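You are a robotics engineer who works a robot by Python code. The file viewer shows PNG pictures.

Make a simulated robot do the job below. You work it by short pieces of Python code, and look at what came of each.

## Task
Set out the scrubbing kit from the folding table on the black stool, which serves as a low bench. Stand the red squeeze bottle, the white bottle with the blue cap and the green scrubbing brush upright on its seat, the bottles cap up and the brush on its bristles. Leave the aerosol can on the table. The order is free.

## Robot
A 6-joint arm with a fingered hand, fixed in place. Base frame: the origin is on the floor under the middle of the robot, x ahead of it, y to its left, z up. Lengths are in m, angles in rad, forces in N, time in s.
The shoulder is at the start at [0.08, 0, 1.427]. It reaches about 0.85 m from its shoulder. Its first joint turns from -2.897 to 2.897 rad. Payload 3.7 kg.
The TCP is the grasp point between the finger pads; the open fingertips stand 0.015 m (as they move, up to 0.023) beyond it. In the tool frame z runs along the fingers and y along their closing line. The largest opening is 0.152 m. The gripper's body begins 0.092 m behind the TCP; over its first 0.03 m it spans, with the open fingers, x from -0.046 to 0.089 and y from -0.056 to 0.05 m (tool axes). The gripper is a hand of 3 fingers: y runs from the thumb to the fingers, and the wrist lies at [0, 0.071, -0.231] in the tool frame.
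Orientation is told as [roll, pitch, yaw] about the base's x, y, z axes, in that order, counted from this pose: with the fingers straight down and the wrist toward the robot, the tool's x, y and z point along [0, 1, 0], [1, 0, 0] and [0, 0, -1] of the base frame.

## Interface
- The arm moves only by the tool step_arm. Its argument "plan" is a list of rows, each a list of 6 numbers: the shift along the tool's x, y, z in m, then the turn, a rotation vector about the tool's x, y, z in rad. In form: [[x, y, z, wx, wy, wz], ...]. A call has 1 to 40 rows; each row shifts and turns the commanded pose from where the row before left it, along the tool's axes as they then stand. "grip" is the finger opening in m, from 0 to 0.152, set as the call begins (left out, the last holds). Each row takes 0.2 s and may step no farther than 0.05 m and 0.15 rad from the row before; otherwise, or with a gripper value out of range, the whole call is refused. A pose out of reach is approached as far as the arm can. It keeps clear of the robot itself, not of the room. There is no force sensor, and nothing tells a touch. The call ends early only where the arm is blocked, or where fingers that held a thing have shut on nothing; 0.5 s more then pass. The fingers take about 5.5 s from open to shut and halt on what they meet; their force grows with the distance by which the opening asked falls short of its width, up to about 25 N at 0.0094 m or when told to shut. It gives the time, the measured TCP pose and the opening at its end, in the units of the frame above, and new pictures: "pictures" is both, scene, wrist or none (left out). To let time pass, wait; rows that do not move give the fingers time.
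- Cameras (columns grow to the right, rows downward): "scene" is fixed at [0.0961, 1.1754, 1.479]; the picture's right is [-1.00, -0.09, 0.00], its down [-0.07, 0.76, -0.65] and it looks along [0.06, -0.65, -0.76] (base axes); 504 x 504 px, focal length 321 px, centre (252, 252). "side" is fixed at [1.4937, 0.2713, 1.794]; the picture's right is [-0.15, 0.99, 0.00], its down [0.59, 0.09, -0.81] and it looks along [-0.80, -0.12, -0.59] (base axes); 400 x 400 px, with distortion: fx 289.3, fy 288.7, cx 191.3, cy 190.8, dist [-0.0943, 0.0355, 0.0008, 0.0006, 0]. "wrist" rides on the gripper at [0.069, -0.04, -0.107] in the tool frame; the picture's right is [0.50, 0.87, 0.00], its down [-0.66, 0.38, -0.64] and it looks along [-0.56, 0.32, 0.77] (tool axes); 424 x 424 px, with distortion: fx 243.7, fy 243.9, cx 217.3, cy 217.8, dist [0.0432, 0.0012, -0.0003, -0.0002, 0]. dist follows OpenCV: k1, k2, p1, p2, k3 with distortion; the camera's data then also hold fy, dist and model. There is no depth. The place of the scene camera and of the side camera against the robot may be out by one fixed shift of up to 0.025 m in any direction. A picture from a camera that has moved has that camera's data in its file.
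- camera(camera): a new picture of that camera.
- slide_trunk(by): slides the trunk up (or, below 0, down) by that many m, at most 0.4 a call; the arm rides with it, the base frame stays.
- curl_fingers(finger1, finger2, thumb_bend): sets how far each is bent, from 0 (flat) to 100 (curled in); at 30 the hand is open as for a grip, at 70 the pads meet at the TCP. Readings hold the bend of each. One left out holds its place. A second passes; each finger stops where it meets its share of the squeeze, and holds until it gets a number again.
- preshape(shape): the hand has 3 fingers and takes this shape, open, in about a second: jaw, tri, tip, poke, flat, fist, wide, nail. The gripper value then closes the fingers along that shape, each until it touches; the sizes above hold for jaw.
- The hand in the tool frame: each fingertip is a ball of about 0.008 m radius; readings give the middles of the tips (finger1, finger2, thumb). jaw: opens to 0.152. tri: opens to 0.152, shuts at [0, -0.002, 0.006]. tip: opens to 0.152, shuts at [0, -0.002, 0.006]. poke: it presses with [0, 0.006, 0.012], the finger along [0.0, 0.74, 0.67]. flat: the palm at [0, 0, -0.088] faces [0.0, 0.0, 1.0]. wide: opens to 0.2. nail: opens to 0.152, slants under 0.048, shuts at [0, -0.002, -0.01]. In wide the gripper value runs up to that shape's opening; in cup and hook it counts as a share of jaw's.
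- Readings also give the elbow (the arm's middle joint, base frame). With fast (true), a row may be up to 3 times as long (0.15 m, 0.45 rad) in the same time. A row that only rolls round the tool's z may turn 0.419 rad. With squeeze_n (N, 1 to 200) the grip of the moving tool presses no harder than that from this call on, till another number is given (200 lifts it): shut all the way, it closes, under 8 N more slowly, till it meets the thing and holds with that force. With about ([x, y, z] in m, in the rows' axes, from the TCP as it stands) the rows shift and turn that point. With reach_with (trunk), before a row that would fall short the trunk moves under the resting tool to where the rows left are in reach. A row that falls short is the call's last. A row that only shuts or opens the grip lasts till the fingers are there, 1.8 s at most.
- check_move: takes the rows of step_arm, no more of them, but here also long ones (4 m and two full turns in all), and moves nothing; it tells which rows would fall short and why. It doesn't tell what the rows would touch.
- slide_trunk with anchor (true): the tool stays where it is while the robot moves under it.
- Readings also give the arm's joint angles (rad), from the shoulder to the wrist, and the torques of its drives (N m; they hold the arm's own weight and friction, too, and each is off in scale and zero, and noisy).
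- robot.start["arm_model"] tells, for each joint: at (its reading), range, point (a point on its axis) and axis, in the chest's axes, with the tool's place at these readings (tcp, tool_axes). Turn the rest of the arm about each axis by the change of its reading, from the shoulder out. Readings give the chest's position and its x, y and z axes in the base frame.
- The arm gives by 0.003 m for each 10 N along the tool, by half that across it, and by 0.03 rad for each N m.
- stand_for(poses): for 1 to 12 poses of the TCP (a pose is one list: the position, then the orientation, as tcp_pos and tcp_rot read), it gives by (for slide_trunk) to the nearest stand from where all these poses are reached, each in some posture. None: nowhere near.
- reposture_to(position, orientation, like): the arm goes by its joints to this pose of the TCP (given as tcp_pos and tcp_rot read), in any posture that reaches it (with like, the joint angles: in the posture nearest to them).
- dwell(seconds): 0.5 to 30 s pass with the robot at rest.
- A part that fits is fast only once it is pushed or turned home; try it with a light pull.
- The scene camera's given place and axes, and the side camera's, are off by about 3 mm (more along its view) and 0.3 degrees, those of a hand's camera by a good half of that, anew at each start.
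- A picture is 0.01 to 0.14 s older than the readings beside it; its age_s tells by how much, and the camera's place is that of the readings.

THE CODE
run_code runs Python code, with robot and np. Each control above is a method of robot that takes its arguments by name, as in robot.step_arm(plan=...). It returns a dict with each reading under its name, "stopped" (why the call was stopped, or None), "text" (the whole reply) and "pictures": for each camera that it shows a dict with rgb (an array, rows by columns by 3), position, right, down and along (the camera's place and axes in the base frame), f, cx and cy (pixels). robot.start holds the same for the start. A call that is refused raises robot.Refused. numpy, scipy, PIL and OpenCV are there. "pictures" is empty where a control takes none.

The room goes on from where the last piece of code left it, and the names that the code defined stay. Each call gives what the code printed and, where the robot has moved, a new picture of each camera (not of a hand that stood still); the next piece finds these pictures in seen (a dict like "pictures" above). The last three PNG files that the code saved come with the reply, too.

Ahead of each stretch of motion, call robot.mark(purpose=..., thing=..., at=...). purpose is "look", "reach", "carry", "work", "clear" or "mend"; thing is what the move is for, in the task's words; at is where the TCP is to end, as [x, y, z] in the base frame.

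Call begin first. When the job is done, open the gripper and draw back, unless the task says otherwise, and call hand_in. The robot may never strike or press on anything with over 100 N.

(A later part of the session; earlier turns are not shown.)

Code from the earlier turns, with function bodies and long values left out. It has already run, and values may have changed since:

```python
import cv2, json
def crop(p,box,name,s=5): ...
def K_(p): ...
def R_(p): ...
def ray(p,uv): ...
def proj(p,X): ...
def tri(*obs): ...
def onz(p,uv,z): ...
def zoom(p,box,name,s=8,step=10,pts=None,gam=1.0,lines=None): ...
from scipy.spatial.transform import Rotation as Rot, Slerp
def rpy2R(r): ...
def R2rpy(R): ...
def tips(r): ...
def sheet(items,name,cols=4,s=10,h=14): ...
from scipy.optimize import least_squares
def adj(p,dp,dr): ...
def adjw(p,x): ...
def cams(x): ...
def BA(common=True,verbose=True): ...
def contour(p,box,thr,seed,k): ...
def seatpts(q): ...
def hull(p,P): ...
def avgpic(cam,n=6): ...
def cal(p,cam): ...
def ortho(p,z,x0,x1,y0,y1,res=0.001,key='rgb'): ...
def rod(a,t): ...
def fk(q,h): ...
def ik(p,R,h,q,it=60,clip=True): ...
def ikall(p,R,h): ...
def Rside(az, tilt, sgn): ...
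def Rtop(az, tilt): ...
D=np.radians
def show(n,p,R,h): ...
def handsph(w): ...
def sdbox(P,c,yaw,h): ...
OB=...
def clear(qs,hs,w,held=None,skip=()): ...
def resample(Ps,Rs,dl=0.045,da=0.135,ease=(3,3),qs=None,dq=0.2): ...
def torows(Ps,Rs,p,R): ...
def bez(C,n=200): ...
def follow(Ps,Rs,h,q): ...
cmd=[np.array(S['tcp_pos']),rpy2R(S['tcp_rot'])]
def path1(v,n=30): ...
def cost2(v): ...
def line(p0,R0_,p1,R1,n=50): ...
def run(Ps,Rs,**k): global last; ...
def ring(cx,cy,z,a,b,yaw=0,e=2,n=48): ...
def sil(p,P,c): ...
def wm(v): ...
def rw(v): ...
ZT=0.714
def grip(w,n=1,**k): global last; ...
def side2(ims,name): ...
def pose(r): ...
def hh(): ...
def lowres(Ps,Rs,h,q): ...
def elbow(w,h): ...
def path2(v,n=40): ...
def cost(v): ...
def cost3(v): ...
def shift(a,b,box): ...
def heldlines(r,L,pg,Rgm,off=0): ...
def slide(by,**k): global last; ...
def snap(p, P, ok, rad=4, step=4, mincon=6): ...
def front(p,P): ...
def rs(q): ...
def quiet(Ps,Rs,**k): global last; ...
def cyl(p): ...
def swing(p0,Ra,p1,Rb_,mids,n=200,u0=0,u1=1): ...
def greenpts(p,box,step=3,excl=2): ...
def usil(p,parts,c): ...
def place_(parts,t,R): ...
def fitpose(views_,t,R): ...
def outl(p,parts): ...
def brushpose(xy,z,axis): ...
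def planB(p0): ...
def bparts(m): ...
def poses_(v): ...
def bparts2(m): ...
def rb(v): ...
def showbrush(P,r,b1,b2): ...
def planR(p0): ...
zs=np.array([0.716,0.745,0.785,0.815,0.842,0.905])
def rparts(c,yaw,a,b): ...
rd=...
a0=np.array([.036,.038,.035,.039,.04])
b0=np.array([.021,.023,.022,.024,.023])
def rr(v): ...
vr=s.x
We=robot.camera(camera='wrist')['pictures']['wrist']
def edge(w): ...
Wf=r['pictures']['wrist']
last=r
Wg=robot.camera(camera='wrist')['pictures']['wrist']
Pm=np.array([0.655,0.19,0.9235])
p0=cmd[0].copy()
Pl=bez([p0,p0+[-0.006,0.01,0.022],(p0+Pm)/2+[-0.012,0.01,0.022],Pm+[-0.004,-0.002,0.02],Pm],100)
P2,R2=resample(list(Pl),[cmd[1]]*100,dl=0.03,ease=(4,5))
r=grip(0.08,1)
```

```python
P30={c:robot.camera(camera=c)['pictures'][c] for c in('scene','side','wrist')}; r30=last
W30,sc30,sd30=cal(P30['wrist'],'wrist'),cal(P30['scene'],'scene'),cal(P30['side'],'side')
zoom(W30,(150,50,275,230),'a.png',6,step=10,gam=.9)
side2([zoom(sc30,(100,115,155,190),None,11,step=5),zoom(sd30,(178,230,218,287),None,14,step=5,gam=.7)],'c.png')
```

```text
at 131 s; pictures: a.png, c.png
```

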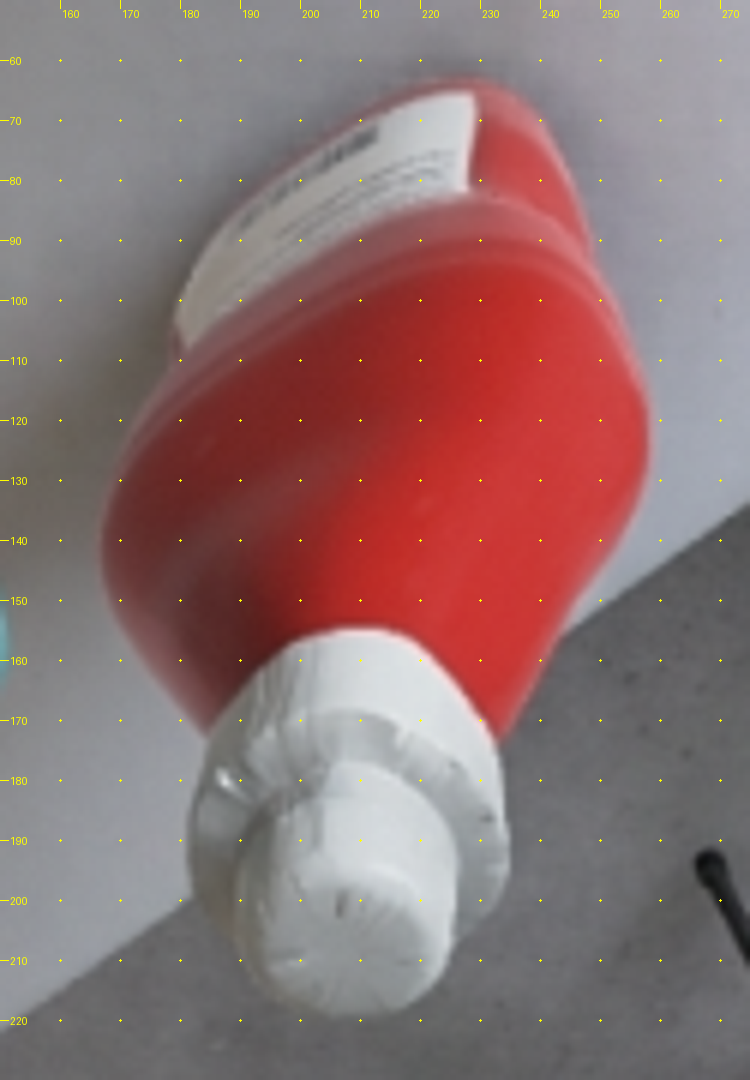

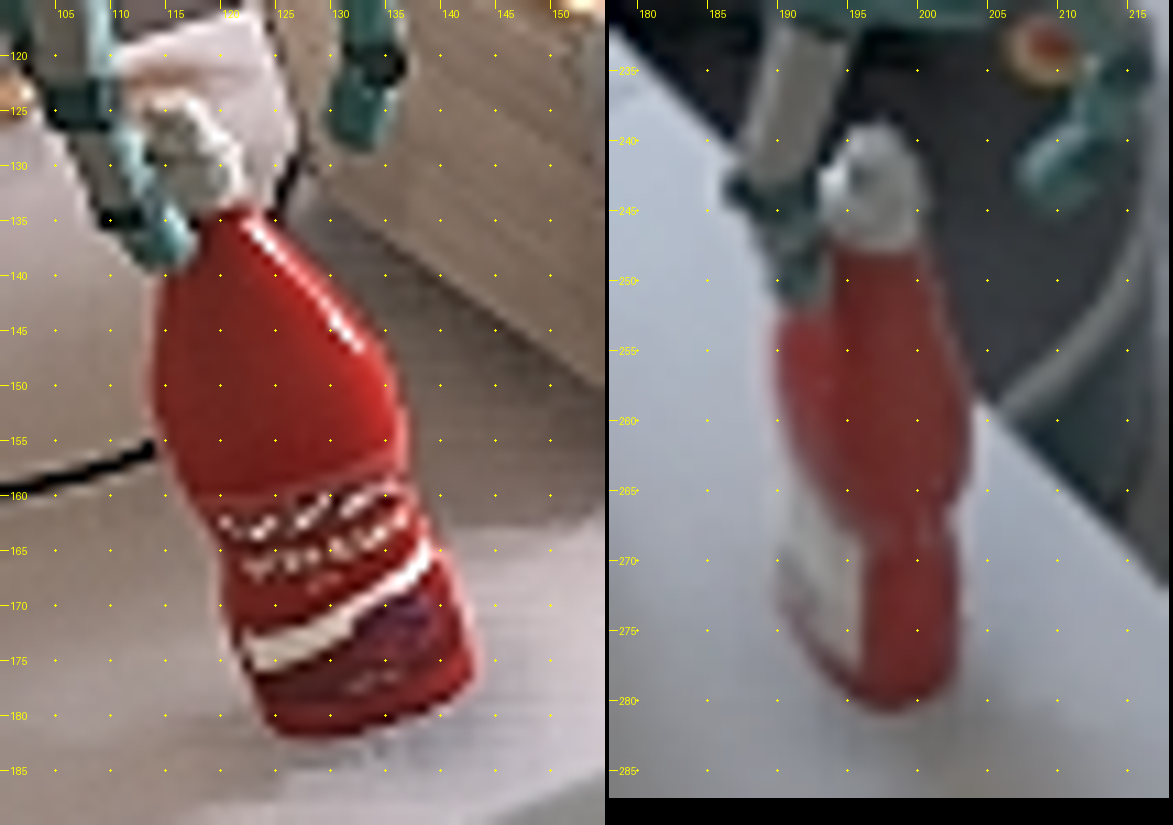

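```python
rd2=rd+[(2,W30,[(227,62.5),(212,67),(195,79),(182,94),(178.5,106),(171,123),(166.5,141),(172,156),(183,171),(239,68),(247,85),(254,105),(258.3,123),(252,141),(238,166)]),
(2,sc30,[(128,182.3),(137,180.5),(143.3,176),(140.5,166),(137,156),(134.5,147),(128,139),(114,143),(114,153),(118,162),(120,170),(123,179)]),
(2,sd30,[(198,281),(202.7,277),(202.5,267),(204,260),(201.5,251),(189.6,256),(190.7,264),(190,273)])]
def rr(v):
    PS=[rparts(v[i:i+2],v[i+2],v[6:11],v[11:16]) for i in(0,3,16)]
    return np.r_[np.concatenate([usil(p,PS[i],c) for i,p,c in rd2]),(v[6:16]-np.r_[a0,b0])/0.005]
s=least_squares(rr,np.r_[vr,0.66,0.185,D(38)],x_scale=0.01,max_nfev=20);vr2=s.x;print(vr2.round(4).tolist(),np.degrees(vr2[[2,5,18]]),np.median(abs(s.fun)))
print('cap',onz(W30,(208.5,208.5),0.936))
cR=np.r_[vr2[16:18],0];yR=vr2[18];aR=np.r_[vr2[6:11],0.015,0.015,0.0095,0.009];bR=np.r_[vr2[11:16],0.015,0.015,0.0095,0.009];zR=np.r_[zs,0.921,0.9211,0.936]
from scipy.spatial import cKDTree
def sdred(P):
    L=(P-cR)@Rot.from_euler('z',yR).as_matrix();a=np.interp(L[:,2],zR,aR);b=np.interp(L[:,2],zR,bR)
    ins=((abs(L[:,0]/a)**2.3+abs(L[:,1]/b)**2.3)<1)&(L[:,2]<0.936);return TR.query(P)[0]*np.where(ins,-1,1)
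TR=cKDTree(np.vstack([ring(cR[0],cR[1],z,np.interp(z,zR,aR),np.interp(z,zR,bR),yR,2.3,120) for z in np.arange(0.715,0.9365,0.001)]))
def handsph(w):
    r=(w+0.016)/2; out=[];kn=np.interp(r,[0.022,0.037,0.048,0.07,0.084],[0.055,0.062,0.067,0.07,0.068]);dp_=np.interp(r,[0.022,0.048,0.084],[0.034,0.053,0.08])
    for a in D([30,150,270]):
        d=np.array([np.cos(a),np.sin(a),0])
        pts=[(0.038,-0.095),(kn,-0.05),(dp_,-0.017),(r,0.006)]
        for ((r1,z1),(r2,z2)),rad in zip(zip(pts[:-1],pts[1:]),(0.014,0.012,0.0095)):
            for t in(0.33,0.66,1): out.append([*(d*(r1+(r2-r1)*t)+[0,0,z1+(z2-z1)*t]),rad])
    for a in np.arange(8)*np.pi/4: out+=[[0.031*np.cos(a),0.031*np.sin(a),-0.11,0.022],[0.028*np.cos(a),0.028*np.sin(a),-0.13,0.022]]
    out+=[[0,0,-0.11,0.022],[0.069,-0.04,-0.107,0.02],[0,0.02,-0.17,0.042],[0,0.071,-0.231,0.06]]
    return np.array(out)
h=hh();qn=np.array(last['joint angles'])
ar=yR-D(4);dr=np.array([np.cos(ar),np.sin(ar),0]);yr=np.array([-dr[1],dr[0],0]);Rgs=Rside(ar,D(77),1)
Pgs=cR+[0,0,0.795]+0.011*yr-0.008*dr
print(Pgs,ik(Pgs,Rgs,h,[-.3,.5,0,.7,-2.2,-.6,-.1]))
rv=Rot.from_matrix(Rgs@cmd[1].T).as_rotvec()
def path3(v,n=30):
    A=bez([np.r_[cmd[0],0,0,0],v[:6],v[6:12],v[12:],np.r_[Pgs,rv]],n);return A,A[:,:3],Rot.from_rotvec(A[:,3:]).as_matrix()@cmd[1]
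HsT=[handsph(min(0.12,0.08+0.04*i/9)) for i in range(30)]
def cost(v):
    A,Pp,Rr_=path3(v);r=list((np.diff(A,axis=0)*([10]*3+[2]*3)).ravel())+list((np.diff(A,2,axis=0)*([30]*3+[6]*3)).ravel())
    for i,(P,R,H) in enumerate(zip(Pp,Rr_,HsT)):
        Q=H[:,:3]@R.T+P
        r.append(60*max(0,(0.014 if i<27 else 0.008)-(sdred(Q)-H[:,3]).min()))
        c,y,h_=OB['toaster']; r.append(60*max(0,0.022-(sdbox(Q,np.array(c),y,np.array(h_))-H[:,3]).min()))
        r.append(60*max(0,np.linalg.norm(Q[-1]-[0.08,0,h])-0.598))
    return np.array(r)
v0=np.concatenate([np.r_[cmd[0]+(Pgs-cmd[0])*t*0.8-0.03*dr,rv*t] for t in(0.2,0.5,0.85)])
s=least_squares(cost,v0,max_nfev=40,diff_step=None,x_scale=([.01]*3+[.1]*3)*3);v3=s.x
A,Pl,Rl=path3(v3,150);Q,em=follow(Pl,Rl,h,qn)
PB,RB=resample(list(Pl),list(Rl),dl=0.025,da=0.11,qs=Q,ease=(4,4));qb,em=follow(PB,RB,h,qn);print(len(PB),em,clear(qb,h,0.12,skip=('red',)))
for i,(P,R,q) in enumerate(zip(PB,RB,qb)):
    H=handsph(min(0.12,0.08+0.005*(i+1)));print(P,q,round((sdred(H[:,:3]@R.T+P)-H[:,3]).min(),3))
print(robot.check_move(plan=torows(PB,RB,*cmd))['text'])
```

```text
[0.5286, 0.0614, 0.6515, 0.5388, 0.0683, 0.6033, 0.0378, 0.0378, 0.034, 0.0379, 0.0375, 0.0235, 0.0266, 0.0206, 0.0268, 0.0243, 0.6607, 0.184, 0.6122] [37.327 34.565 35.074] 0.45672390675510144
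cap [0.66  0.184 0.936]
[0.648 0.189 0.795] (array([-0.376,  0.355,  0.   ,  0.719, -2.028, -0.605,  0.495]), np.float64(0.00015529105154898427))
21 0.00014177030180450112 {('hand', 'table'): (0.012, 20), ('hand', 'toaster'): (0.022, 8)}
[0.655 0.19  0.921] [-0.403  0.894  0.     0.914 -0.507 -1.309 -2.293] 0.017
[0.654 0.191 0.917] [-0.4    0.849  0.     0.983 -0.502 -1.303 -2.262] 0.019
[0.653 0.193 0.91 ] [-0.396  0.786  0.     1.073 -0.499 -1.285 -2.209] 0.02
[0.652 0.195 0.902] [-0.393  0.708  0.     1.172 -0.502 -1.249 -2.127] 0.018
[0.65  0.196 0.893] [-0.391  0.634  0.     1.25  -0.513 -1.2   -2.033] 0.017
[0.649 0.198 0.884] [-0.391  0.565  0.     1.308 -0.533 -1.139 -1.928] 0.017
[0.648 0.199 0.876] [-0.39   0.5    0.     1.348 -0.562 -1.067 -1.81 ] 0.016
[0.647 0.199 0.867] [-0.39   0.44   0.     1.368 -0.602 -0.986 -1.678] 0.016
[0.646 0.199 0.857] [-0.388  0.386  0.     1.368 -0.656 -0.894 -1.529] 0.015
[0.646 0.199 0.848] [-0.385  0.34   0.     1.347 -0.732 -0.796 -1.355] 0.014
[0.646 0.198 0.839] [-0.381  0.306  0.     1.307 -0.835 -0.703 -1.161] 0.014
[0.646 0.196 0.831] [-0.378  0.286  0.     1.257 -0.953 -0.63  -0.966] 0.014
[0.646 0.195 0.825] [-0.376  0.277  0.     1.203 -1.084 -0.577 -0.771] 0.015
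[0.647 0.194 0.82 ] [-0.375  0.274  0.     1.147 -1.224 -0.542 -0.576] 0.016
[0.647 0.193 0.815] [-0.374  0.276  0.     1.088 -1.369 -0.521 -0.381] 0.015
[0.647 0.192 0.81 ] [-0.374  0.283  0.     1.025 -1.516 -0.515 -0.186] 0.014
[0.647 0.191 0.806] [-0.374  0.295  0.     0.955 -1.665 -0.521  0.009] 0.013
[0.648 0.191 0.802] [-0.374  0.312  0.     0.874 -1.813 -0.542  0.203] 0.012
[0.648 0.19  0.798] [-0.375  0.33   0.     0.803 -1.922 -0.568  0.35 ] 0.012
[0.648 0.189 0.796] [-0.376  0.346  0.     0.748 -1.993 -0.592  0.447] 0.011
[0.648 0.189 0.795] [-0.376  0.355  0.     0.717 -2.028 -0.605  0.496] 0.011
every row is in reach
fingertips at the last pose, as now bent (base frame): [[0.633, 0.208, 0.754], [0.649, 0.217, 0.834], [0.679, 0.15, 0.794]]
at 131 s; pictures: scene, wrist, side
```

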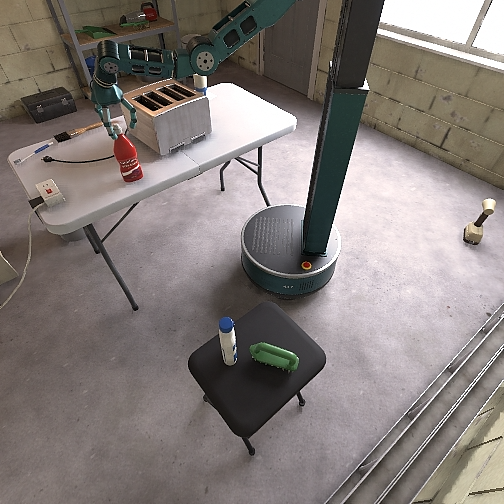

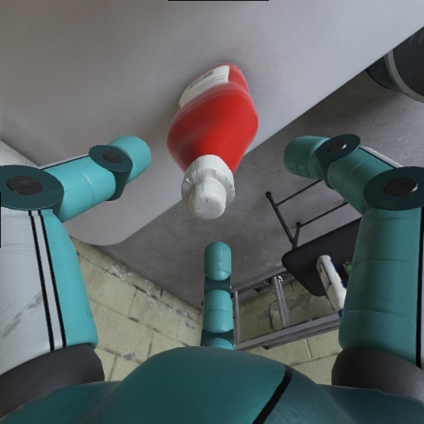

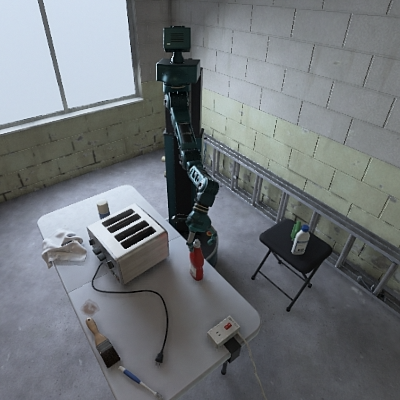

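```python
PB,RB=resample(list(Pl),list(Rl),dl=0.025,da=0.10,qs=Q,dq=0.18,ease=(4,4))
robot.mark(purpose='reach',thing='red squeeze bottle',at=Pgs.tolist())
r=run(PB,RB,grip=0.12,pictures='wrist');r31=r;W31=cal(r['pictures']['wrist'],'wrist')
LR=[ring(cR[0],cR[1],z,a,b,yR,2.3) for z,a,b in zip(zR,aR,bR)]
zoom(W31,(0,0,424,424),'a.png',3,step=20,lines=LR[:6],pts=tips(r31))
```

```text
t: 135.6
tcp_pos: [0.6485, 0.188, 0.7959]
tcp_rot: [-1.345, 0.0, 2.119]
grip_width: 0.1175
shape: jaw
bend: [39.0, 39.0, 39.0]
fingertips: [[0.0597, 0.0336, 0.0067], [-0.059, 0.0339, 0.0067], [0.0004, -0.0682, 0.0065]]
joint angles: [-0.372, 0.354, 0.0, 0.719, -2.04, -0.597, 0.504]
joint torques: [-0.33, 11.01, 0.75, 4.91, -0.22, -0.6, 0.21]
elbow: [0.2208, 0.0568, 1.0043]
joints allow a turn about the tool's z of: [2.793, -0.349]
trunk travel left (down, up): [-0.672, 0.168]
chest position: [0.0007, 0.0002, 1.3115]
chest axes: [[1.0, 0.0, 0.0], [0.0, 1.0, 0.0], [0.0, 0.0, 1.0]]
err [ 0.297 -1.247  0.9  ] [ 0.033 -0.054  0.336]
at 136 s; pictures: scene, wrist, side, a.png
```

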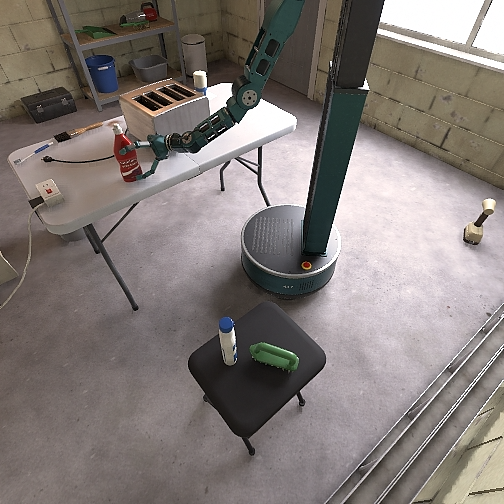

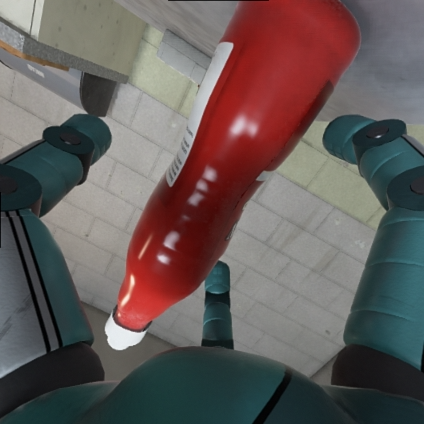

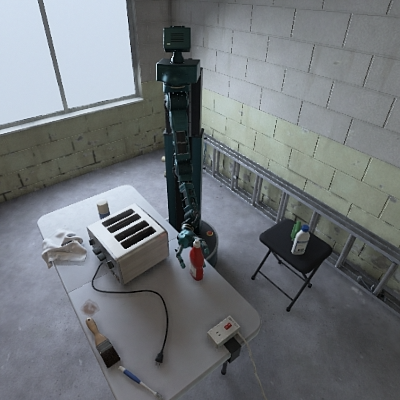

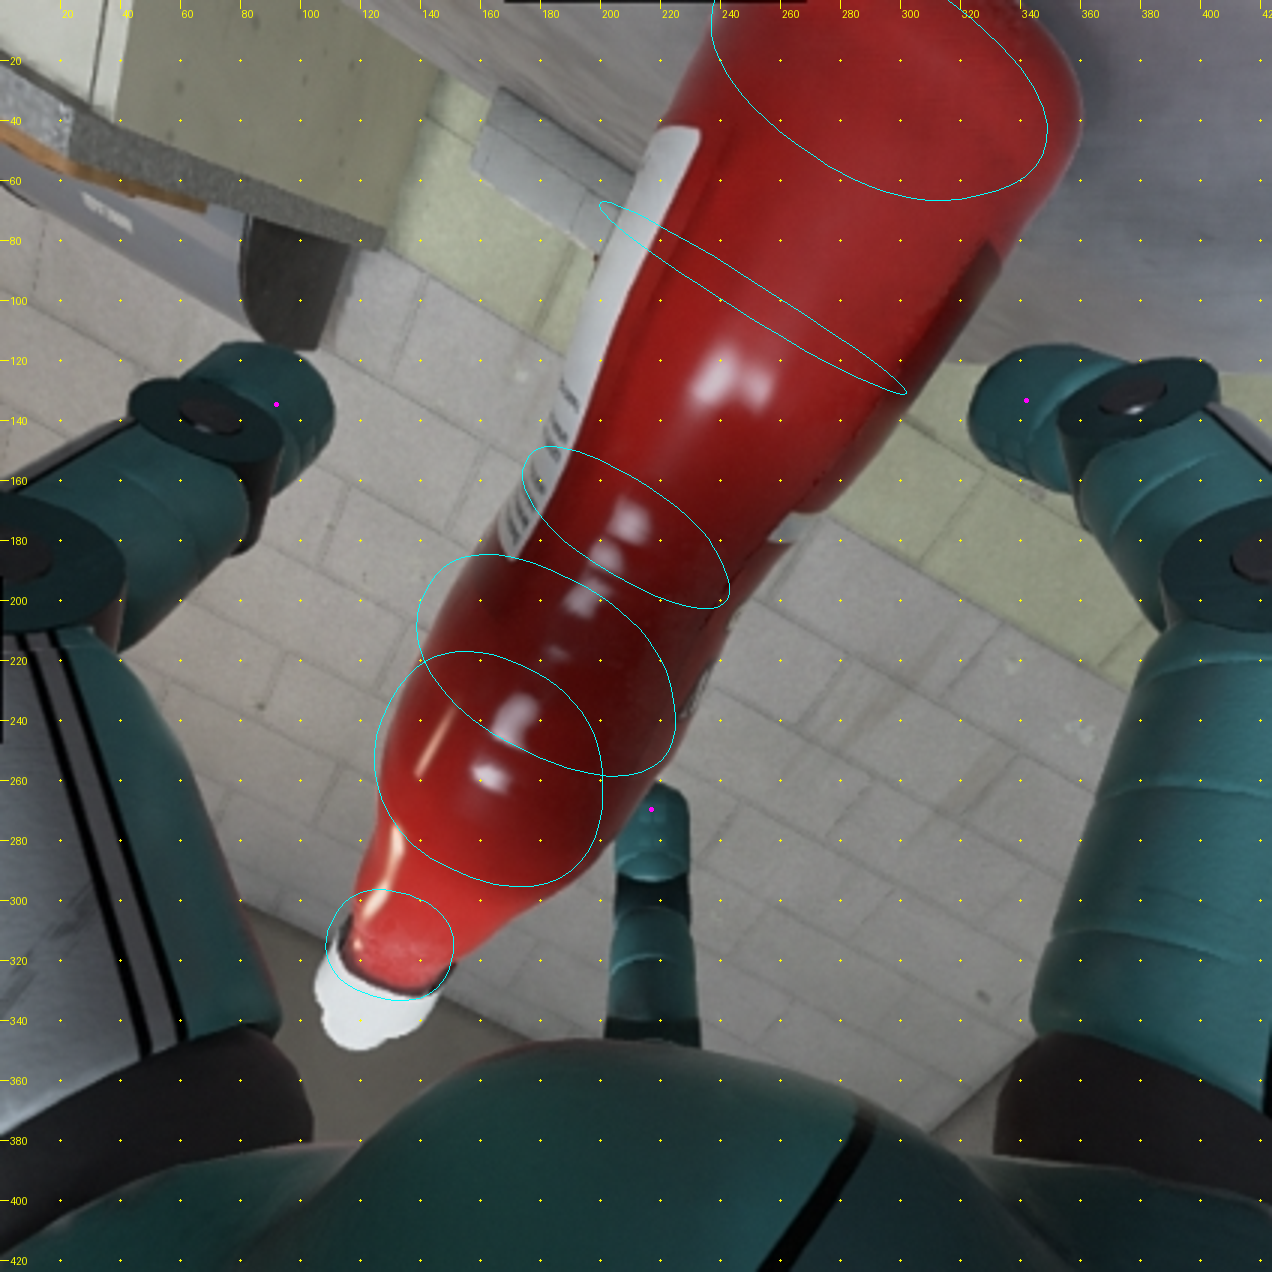

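```python
P31={k:dict(v) for k,v in seen.items()}
def redpts(p,box,step=3,excl=2,white=True):
    a=cv2.resize(p['rgb'][box[1]:box[3],box[0]:box[2]].astype(np.float32),None,fx=3,fy=3,interpolation=cv2.INTER_CUBIC)
    R,G,B_=a[...,0],a[...,1],a[...,2]
    m=((R-np.maximum(G,B_))>0.33*R)&(R>25)
    teal=(((G-R)>0.18*G)&((B_-R)>0.18*G)&(G>15)).astype(np.uint8); teal=cv2.dilate(cv2.morphologyEx(teal,cv2.MORPH_OPEN,np.ones((4,4))),np.ones((6*excl+1,)*2))
    cs,_=cv2.findContours(cv2.morphologyEx(m.astype(np.uint8),cv2.MORPH_CLOSE,np.ones((13,13))),cv2.RETR_EXTERNAL,cv2.CHAIN_APPROX_NONE)
    c=max(cs,key=cv2.contourArea)[::3*step,0,:]; c=c[teal[c[:,1],c[:,0]]==0];c=(c+0.5)/3+box[:2]
    return c[c[:,1]>3]
zs2=np.array([0.7145,0.72,0.745,0.765,0.785,0.80,0.82,0.842,0.872,0.905])
def rmodel(a,b):
    Rg_=[ring(0,0,z-ZT,aa,bb,0,2.3,32) for z,aa,bb in zip(zs2,np.r_[a,0.013],np.r_[b,0.013])]
    return [np.vstack([u,v]) for u,v in zip(Rg_[:-1],Rg_[1:])]+[np.vstack([ring(0,0,z-ZT,0.0143,0.0143,n=20) for z in(0.905,0.921)]),np.vstack([ring(0,0,z-ZT,q,q,n=20) for z,q in((0.921,0.0095),(0.934,0.0088),(0.936,0.007))])]
def Rz(a): return Rot.from_euler('z',a).as_matrix()
rd3=rd2+[(2,W31,[(335,4),(352,20),(360.5,38),(355,57),(334,88),(310,122),(288,151),(262,183),(243,210),(230,240),(200,285),(180,300),(160,313),(120,290),(126,260),(131,236),(148,205),(166,174),(183,140),(197,98),(213,55),(230,20),(105,328),(109,342),(120,349.5),(138,344),(145,335)])]
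aa0=np.interp(zs2[:-1],zR,aR);bb0=np.interp(zs2[:-1],zR,bR);aa0[0]-=.003;bb0[0]-=.003
def rr(v):
    M=rmodel(v[9:18],v[18:27]);PS=[place_(M,np.array([v[i],v[i+1],ZT]),Rz(v[i+2])) for i in(0,3,6)]
    return np.r_[np.concatenate([usil(p,PS[i],c)*(0.6 if p is W31 else 1) for i,p,c in rd3]),(v[9:]-np.r_[aa0,bb0])/0.002]
s=least_squares(rr,np.r_[vr2[:6],vr2[16:19],aa0,bb0],x_scale=0.01,max_nfev=15);vr3=s.x;print(vr3.round(4).tolist(),np.degrees(vr3[8]),np.median(abs(s.fun)))
RM=rmodel(vr3[9:18],vr3[18:27]);tR,RR=np.array([*vr3[6:8],ZT]),Rz(vr3[8])
p,R=pose(r31);print('waist centre in tool',R.T@(tR+[0,0,0.08]-p))
zoom(W31,(0,0,424,424),'a.png',2,step=20,lines=outl(W31,place_(RM,tR,RR)))
trt,Rrt=R.T@(tR-p),R.T@RR
HR=np.array([[*(trt+Rrt@[x_,0,z_]),0.027] for x_ in(-0.013,0.013) for z_ in(0.012,0.06,0.12)]+[[*(trt+Rrt@[0,0,0.2]),0.022]])
azq=D(112);Pq=np.array([0.108,0.650,0.925]);Rq=Rside(azq,D(77),1)
def planC(p0):
    Pl=bez([p0,p0+[-0.008,0.012,0.05],[0.56,0.33,0.91],[0.36,0.56,0.93],Pq],150)
    t=np.r_[0,np.cumsum(np.linalg.norm(np.diff(Pl[:,:2],axis=0),axis=1))];t/=t[-1]
    return resample(list(Pl),[Rside(ar+(azq-ar)*u,D(77),1) for u in t],dl=0.049,ease=(3,3))
PC,RC=planC(cmd[0]+[0,0,0.02]);qc,em=follow(PC,RC,h,np.array(last['joint angles']));print(len(PC),em,clear(qc,h,0.06,HR,skip=('red',)));print(qc)
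print(ik(Pq-[0,0,0.39],Rq,h-0.35,qc[-1]),clear([qc[-1]],h-0.385,0.12,HR,skip=('red',)))
print(robot.check_move(plan=torows([cmd[0]+[0,0,0.02]]+list(PC),[cmd[1]]+list(RC),*cmd))['text'])
```

```text
[0.5285, 0.0622, 0.6247, 0.5388, 0.0698, 0.5549, 0.6604, 0.1857, 0.5735, 0.0395, 0.0383, 0.0384, 0.0378, 0.0337, 0.036, 0.0386, 0.0376, 0.0235, 0.0245, 0.0246, 0.026, 0.0226, 0.0211, 0.0229, 0.0252, 0.0246, 0.018] 32.859690556096155 0.3906202960421865
waist centre in tool [-0.    -0.008  0.009]
18 6.499640592782884e-05 {('hand', 'table'): (0.051, 0), ('hand', 'toaster'): (0.034, 0), ('arm', 'column'): (0.091, 17), ('held', 'table'): (0.017, 0)}
[[-0.385  0.263  0.     1.017 -1.722 -0.54   0.131]
 [-0.417  0.213  0.     1.182 -1.528 -0.523 -0.096]
 [-0.48   0.167  0.     1.331 -1.348 -0.519 -0.306]
 [-0.55   0.139  0.     1.421 -1.237 -0.519 -0.435]
 [-0.624  0.123  0.     1.478 -1.159 -0.519 -0.524]
 [-0.699  0.118  0.     1.512 -1.1   -0.517 -0.591]
 [-0.774  0.121  0.     1.53  -1.052 -0.513 -0.646]
 [-0.848  0.13   0.     1.537 -1.011 -0.507 -0.691]
 [-0.921  0.142  0.     1.535 -0.975 -0.497 -0.73 ]
 [-0.994  0.157  0.     1.526 -0.943 -0.485 -0.763]
 [-1.065  0.175  0.     1.511 -0.914 -0.47  -0.793]
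 [-1.135  0.195  0.     1.489 -0.888 -0.452 -0.819]
 [-1.204  0.219  0.     1.459 -0.864 -0.43  -0.843]
 [-1.271  0.247  0.     1.42  -0.843 -0.404 -0.863]
 [-1.336  0.28   0.     1.37  -0.826 -0.373 -0.879]
 [-1.399  0.32   0.     1.308 -0.814 -0.337 -0.89 ]
 [-1.439  0.351  0.     1.259 -0.811 -0.309 -0.892]
 [-1.459  0.368  0.     1.231 -0.813 -0.294 -0.89 ]]
(array([-1.459,  0.396,  0.   ,  1.031, -1.418, -0.215, -0.266]), np.float64(8.500836012162925e-05)) {('hand', 'white'): (0.033, 0), ('hand', 'wcap'): (0.078, 0), ('hand', 'brush'): (0.04, 0), ('hand', 'seat'): (0.012, 0), ('arm', 'column'): (0.091, 0), ('held', 'white'): (0.07, 0), ('held', 'wcap'): (0.081, 0), ('held', 'brush'): (0.017, 0), ('held', 'seat'): (-0.017, 0)}
every row is in reach
fingertips at the last pose, as now bent (base frame): [[0.078, 0.628, 0.867], [0.068, 0.653, 0.982], [0.168, 0.679, 0.924]]
at 136 s; pictures: scene, wrist, side, a.png
```

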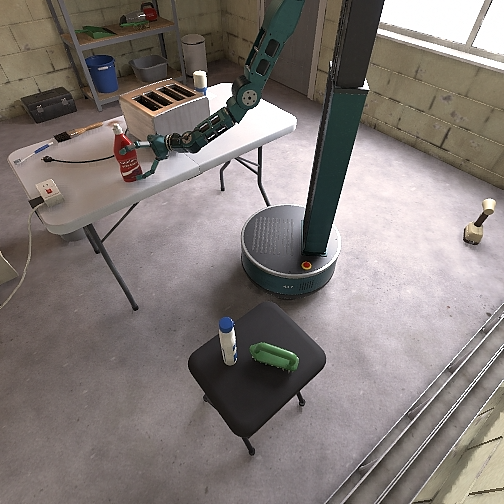

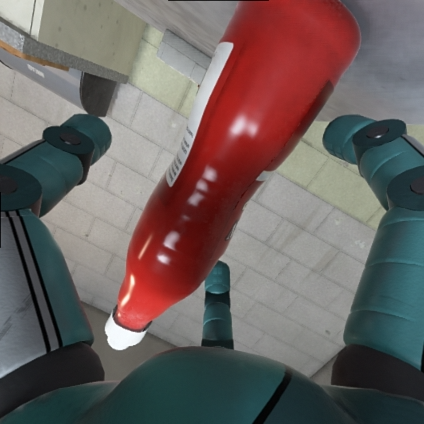

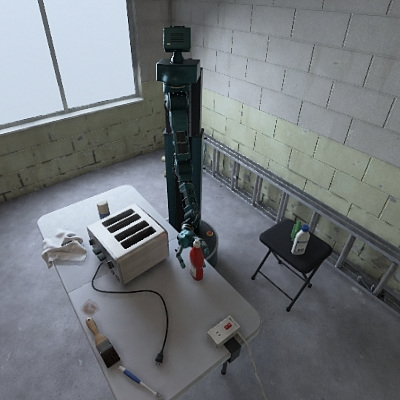

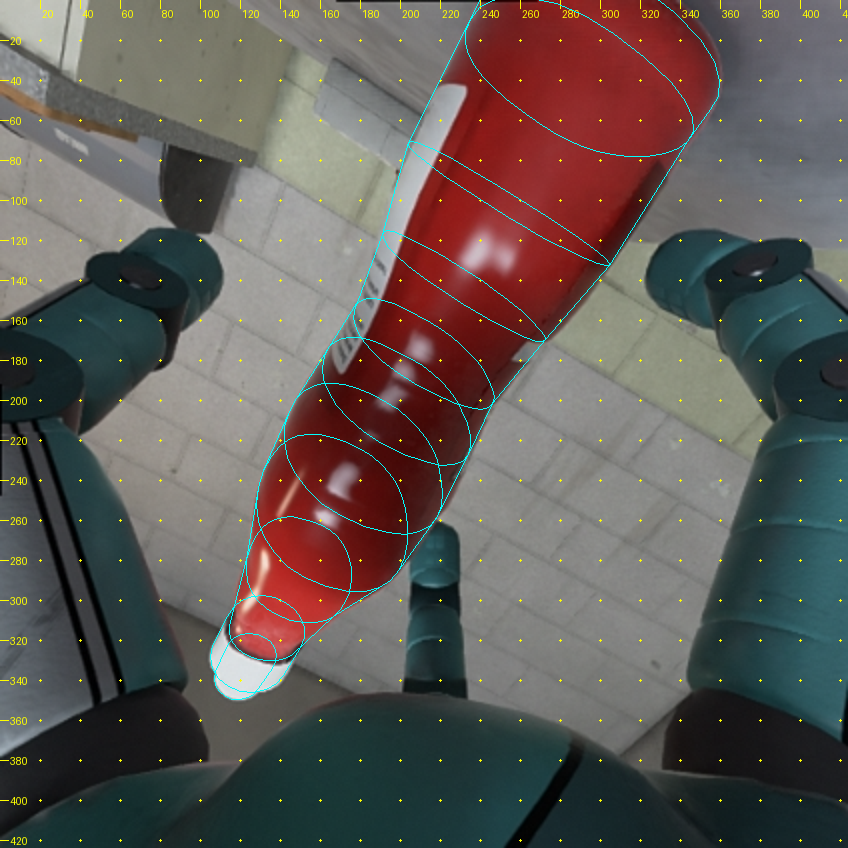

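```python
azq=D(101);Pq=np.array([0.103,0.648,0.925]);Rq=Rside(azq,D(77),1)
PC,RC=planC(cmd[0]+[0,0,0.02]);qc,em=follow(PC,RC,h,np.array(last['joint angles']));print(len(PC),em,qc[-1],ik(Pq-[0,0,0.39],Rq,h-0.35,qc[-1]))
print(robot.check_move(plan=torows([cmd[0]+[0,0,0.02]]+list(PC),[cmd[1]]+list(RC),*cmd))['text'])
robot.mark(purpose='reach',thing='red squeeze bottle',at=cmd[0].tolist())
r=robot.curl_fingers(finger1=58,finger2=57,thumb_bend=65);last=r;print(r['text'])
if r['bend'][2]<57:
    r=robot.dwell(seconds=0.8);last=r;print(r['text'])
```

```text
18 8.40601330807003e-05 [-1.579  0.354  0.     1.252 -1.183 -0.565 -0.498] (array([-1.579,  0.381,  0.   ,  1.055, -1.457, -0.523, -0.178]), np.float64(1.7229538916943412e-07))
every row is in reach
fingertips at the last pose, as now bent (base frame): [[0.07, 0.632, 0.867], [0.065, 0.658, 0.982], [0.168, 0.665, 0.924]]
t: 136.9
tcp_pos: [0.6492, 0.1887, 0.7956]
tcp_rot: [-1.343, -0.001, 2.117]
grip_width: 0.0496
shape: fingers
bend: [52.0, 51.0, 61.0]
fingertips: [[0.0374, 0.0217, 0.0071], [-0.0373, 0.0217, 0.0072], [-0.0006, -0.0321, 0.0096]]
joint angles: [-0.372, 0.354, 0.0, 0.719, -2.039, -0.599, 0.501]
joint torques: [-1.3, 10.72, 0.52, 5.16, -0.29, -0.29, 0.31]
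elbow: [0.2208, 0.0568, 1.0043]
trunk travel left (down, up): [-0.672, 0.168]
chest position: [0.0006, -0.0, 1.3115]
chest axes: [[1.0, -0.0002, 0.0], [0.0002, 1.0, 0.0002], [0.0, -0.0002, 1.0]]
at 137 s; pictures: scene, wrist, side
```

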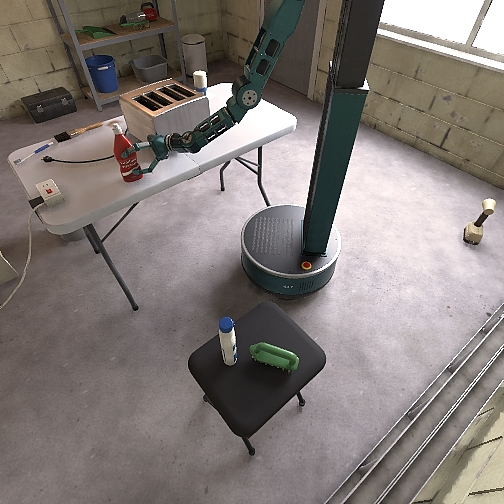

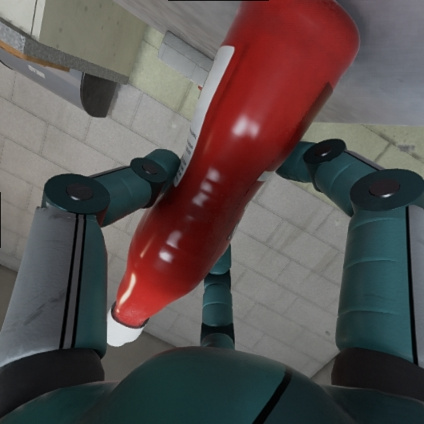

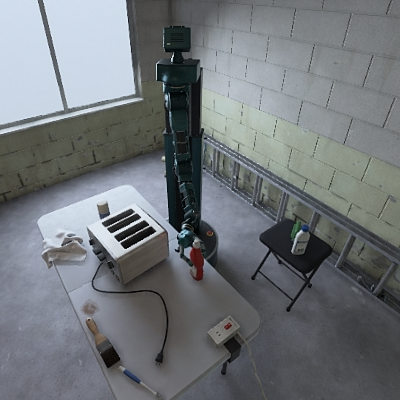

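```python
ref=seen['wrist'];r32=last
robot.mark(purpose='carry',thing='red squeeze bottle',at=[0.103,0.648,0.54])
r=run([cmd[0]+[0,0,d] for d in(0.005,0.013,0.02)],[cmd[1]]*3,pictures='wrist');Wa=r['pictures']['wrist'];r33=r
Wb=robot.camera(camera='wrist')['pictures']['wrist']
def trk(w): return shift(ref,w,(212,36,244,70)),shift(ref,w,(112,305,155,345))
print(trk(Wa),trk(Wb))
side2([zoom(w,(90,0,380,360),None,2,step=20) for w in(ref,Wa,Wb)],'a.png')
```

```text
t: 139.0
tcp_pos: [0.6487, 0.189, 0.8137]
tcp_rot: [-1.341, -0.002, 2.119]
grip_width: 0.0496
shape: fingers
bend: [52.0, 51.0, 62.0]
fingertips: [[0.0374, 0.0217, 0.0071], [-0.0373, 0.0217, 0.0072], [-0.0006, -0.0321, 0.0096]]
joint angles: [-0.37, 0.298, 0.0, 0.895, -1.859, -0.548, 0.29]
joint torques: [0.45, 13.16, 0.63, 7.4, -0.5, -0.79, 0.67]
elbow: [0.2049, 0.0474, 0.9943]
joints allow a turn about the tool's z of: [3.142, -0.698]
trunk travel left (down, up): [-0.672, 0.168]
chest position: [0.0012, 0.0003, 1.3114]
chest axes: [[1.0, 0.0002, -0.0005], [-0.0002, 1.0, -0.0001], [0.0005, 0.0001, 1.0]]
err [ 0.497 -0.247 -1.3  ] [0.012 0.202 0.336]
((0, 0, 0.97), (-1, 1, 0.99)) ((3, -2, 0.97), (1, 0, 0.99))
at 140 s; pictures: scene, wrist, side, a.png
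```

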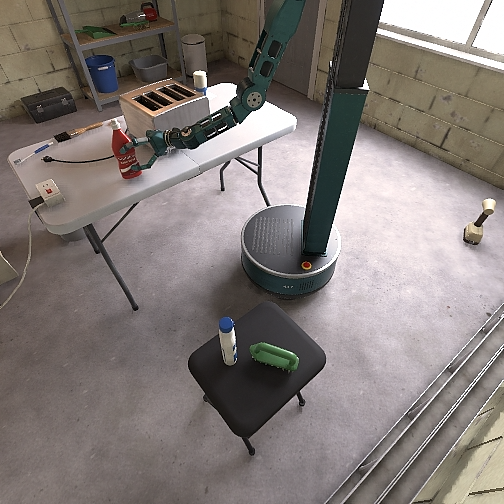

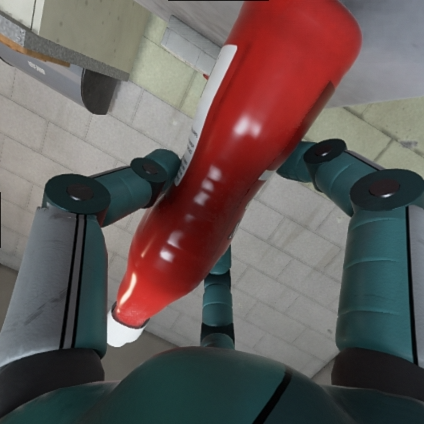

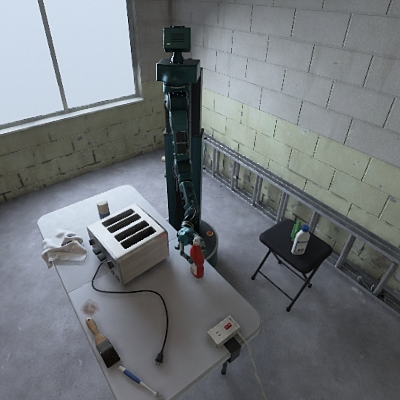

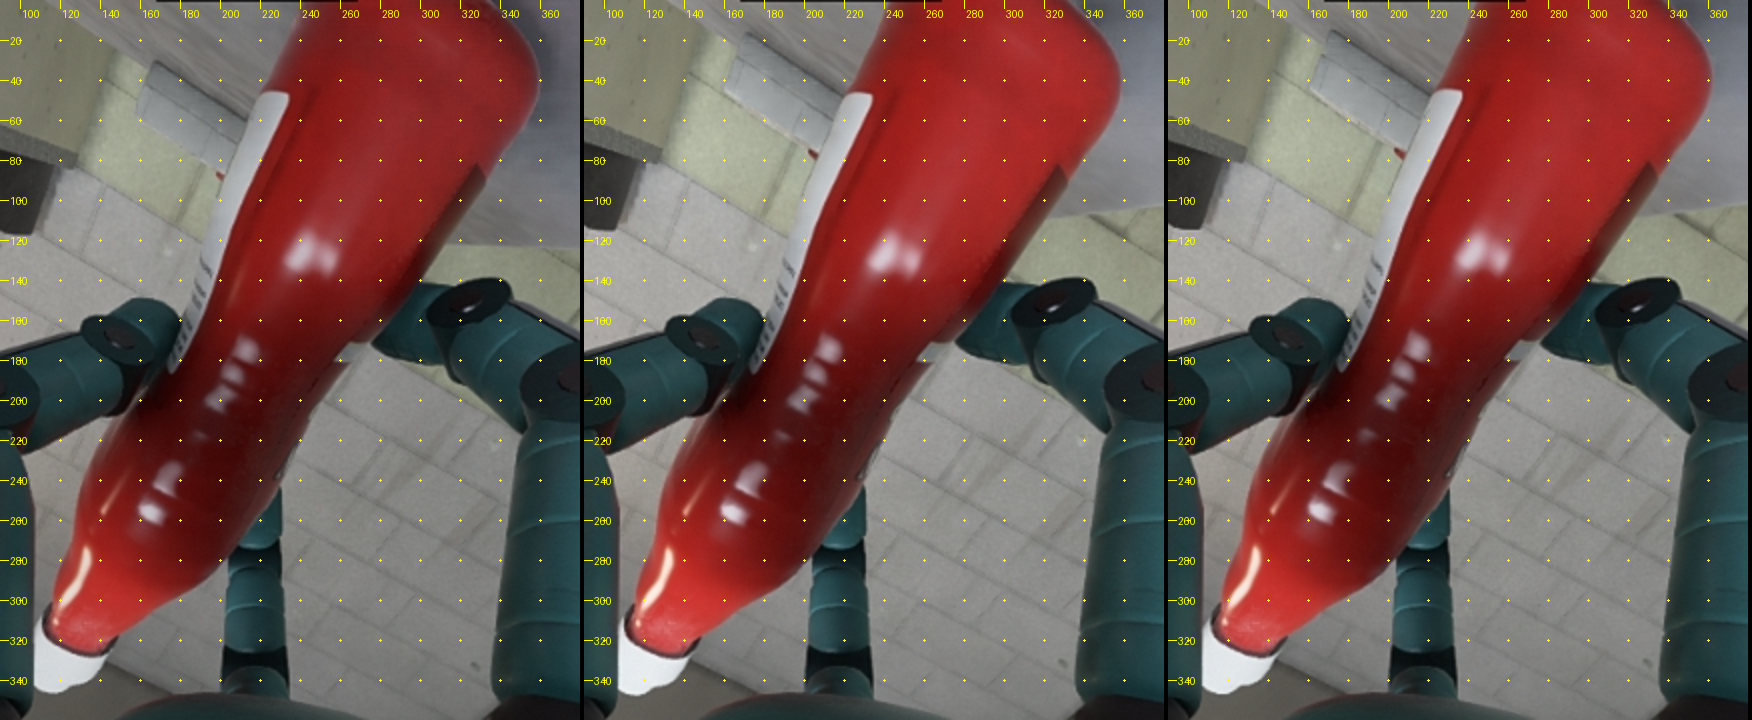

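```python
r=run(PC,RC,pictures='wrist');Wc=r['pictures']['wrist'];tk=trk(Wc);print(tk)
if r['stopped'] is None and min(tk[0][2],tk[1][2])>0.6 and max(map(abs,tk[0][:2]+tk[1][:2]))<20:
    r=slide(-0.35);h=hh()
```

```text
t: 143.5
tcp_pos: [0.102, 0.6468, 0.9256]
tcp_rot: [-1.344, -0.001, -2.95]
grip_width: 0.0483
shape: fingers
bend: [52.0, 51.0, 62.0]
fingertips: [[0.0359, 0.0214, 0.007], [-0.0373, 0.0217, 0.0072], [-0.0006, -0.0321, 0.0096]]
joint angles: [-1.581, 0.346, 0.0, 1.267, -1.175, -0.569, -0.506]
joint torques: [-0.02, 15.63, 0.38, 7.89, -0.47, 1.06, 0.68]
elbow: [0.0811, 0.1477, 1.0019]
joints allow a turn about the tool's z of: [4.887, -0.873]
trunk travel left (down, up): [-0.672, 0.168]
chest position: [0.0003, 0.0011, 1.3122]
chest axes: [[1.0, 0.0, 0.0], [0.0, 1.0, -0.0011], [0.0, 0.0011, 1.0]]
err [-1.  -1.2  0.6] [-0.005  0.057 -0.023]
((1, -3, 0.8), (1, 3, 0.85))
t: 148.4
tcp_pos: [0.1025, 0.6446, 0.5767]
tcp_rot: [-1.344, -0.001, -2.95]
grip_width: 0.0466
shape: fingers
bend: [53.0, 52.0, 62.0]
fingertips: [[0.0344, 0.0204, 0.0066], [-0.0371, 0.0208, 0.0078], [-0.0006, -0.0321, 0.0096]]
joint angles: [-1.581, 0.346, 0.0, 1.269, -1.171, -0.569, -0.51]
joint torques: [0.2, 14.72, 0.43, 7.88, -0.62, 1.06, 0.77]
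elbow: [0.0809, 0.145, 0.653]
trunk travel left (down, up): [-0.322, 0.518]
chest position: [0.0011, 0.0005, 0.9618]
chest axes: [[1.0, 0.0, -0.0001], [0.0, 1.0, -0.0009], [0.0001, 0.0009, 1.0]]
cmd [0.103 0.648 0.575] err [-0.5 -3.4  1.7]
at 148 s; pictures: scene, wrist, side
```

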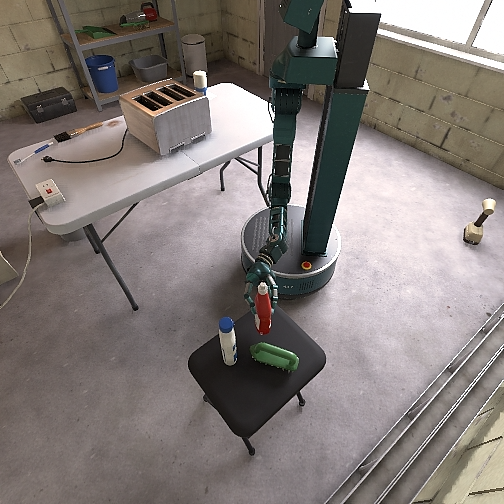

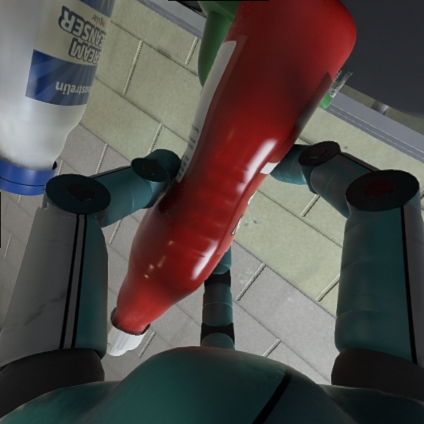

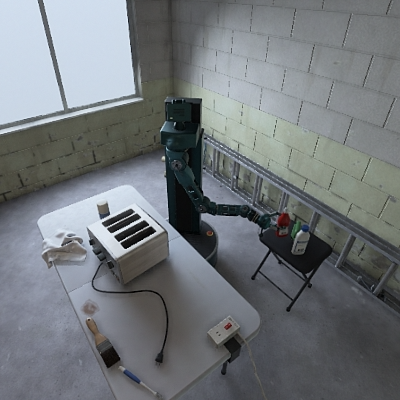

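```python
P34={k:dict(v) for k,v in seen.items()}; r34=last
W34,sc34,sd34=cal(P34['wrist'],'wrist'),cal(P34['scene'],'scene'),cal(P34['side'],'side')
p,R=pose(r34)
cw_=redpts(W34,(90,0,380,360),8);cw_=cw_[~((cw_[:,0]<242)&(cw_[:,1]>30)&(cw_[:,1]<200))&(cw_[:,1]<310)]
cs_=redpts(sc34,(250,285,280,340),2,1);cs_=cs_[cs_[:,1]>297];cd_=redpts(sd34,(270,208,298,242),2,1);cd_=cd_[cd_[:,0]>285]
tr2,Rr2=fitpose([(W34,cw_),(sc34,cs_),(sd34,cd_)],p+R@trt,R@Rrt);print(tr2,Rr2[:,2],np.degrees(Rot.from_matrix(Rr2).as_euler('xyz')))
pr=place_(RM,tr2,Rr2)
zoom(W34,(90,0,380,360),'a.png',3,step=20,lines=outl(W34,pr),gam=.7)
side2([zoom(sc34,(235,275,295,345),None,12,step=5,lines=outl(sc34,pr[:1]+pr[-2:]),gam=.7),zoom(sd34,(262,195,312,255),None,14,step=5,lines=outl(sd34,pr[:1]+pr[-2:]),gam=.6)],'b.png')
```

```text
fit [38.219  7.911 42.535] [-10.941 -32.785 -16.532] 6.608782246036753
[0.147 0.663 0.537] [-0.141 -0.546  0.825] [ -6.693 -33.782  87.404]
at 148 s; pictures: a.png, b.png
```

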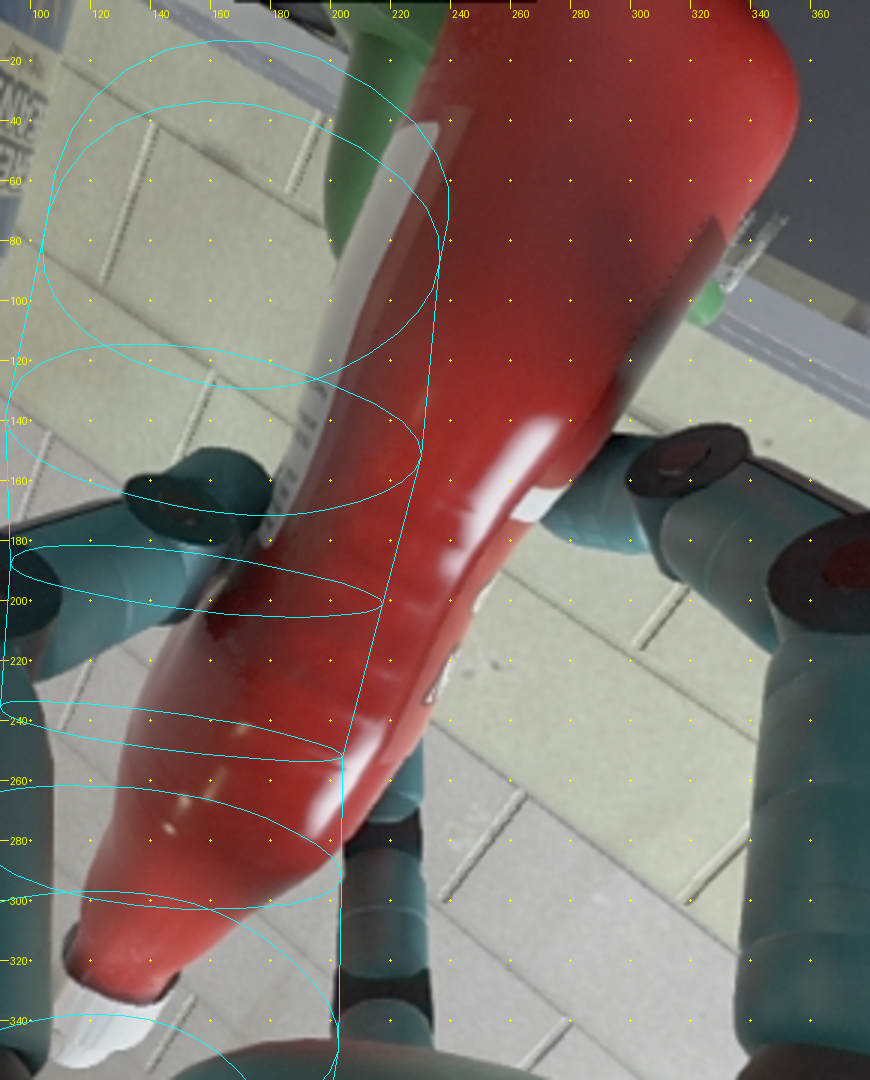

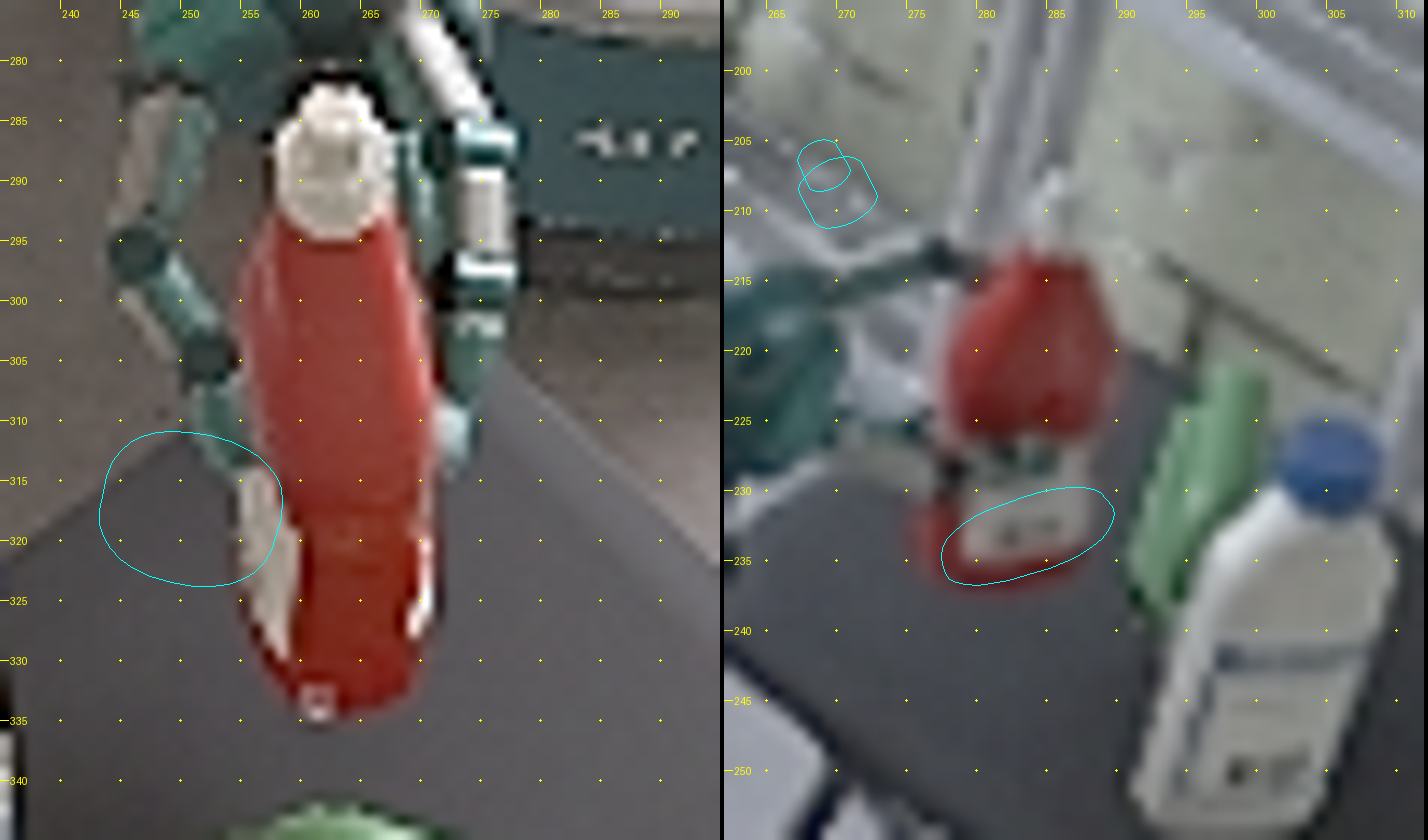

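```python
cw_=np.array([(338,3),(351,18),(356,35),(351,53),(332,81),(312,112),(294,145),(258,185),(243,215),(231,240),(203,282),(180,299),(160,315),(119,293),(128,262),(133,235),(148,206),(183,148),(197,105),(214,62),(232,20),(111,320),(109,340),(110,351),(119,356),(135,350),(150,327)],float)
cs_=np.array([(262.5,281.5),(257.7,289),(268,289),(255,301),(270.8,305),(255,322),(256,329),(263,335),(270,331),(271.3,322)],float)
cd_=np.array([(287.5,214),(290,220),(281,214.5),(277.5,221),(275,233),(281,237.5),(287,235.5)],float)
tr2,Rr2=fitpose([(W34,cw_),(sc34,cs_),(sd34,cd_)],p+R@trt,R@Rrt);print(tr2,Rr2[:,2],np.degrees(Rot.from_matrix(Rr2).as_euler('xyz')))
pr=place_(RM,tr2,Rr2)
zoom(W34,(90,0,380,360),'a.png',3,step=20,lines=outl(W34,pr),gam=.7)
side2([zoom(sc34,(235,275,295,345),None,12,step=5,lines=outl(sc34,pr[:1]+pr[-2:]),gam=.7),zoom(sd34,(262,195,312,255),None,14,step=5,lines=outl(sd34,pr[:1]+pr[-2:]),gam=.6)],'b.png')
```

```text
fit [ 11.307 -20.984  25.503] [  1.578 -15.398   7.482] 7.242461668902351
[0.12  0.634 0.52 ] [ 0.101 -0.246  0.964] [  0.645 -15.409 109.859]
at 148 s; pictures: a.png, b.png
```

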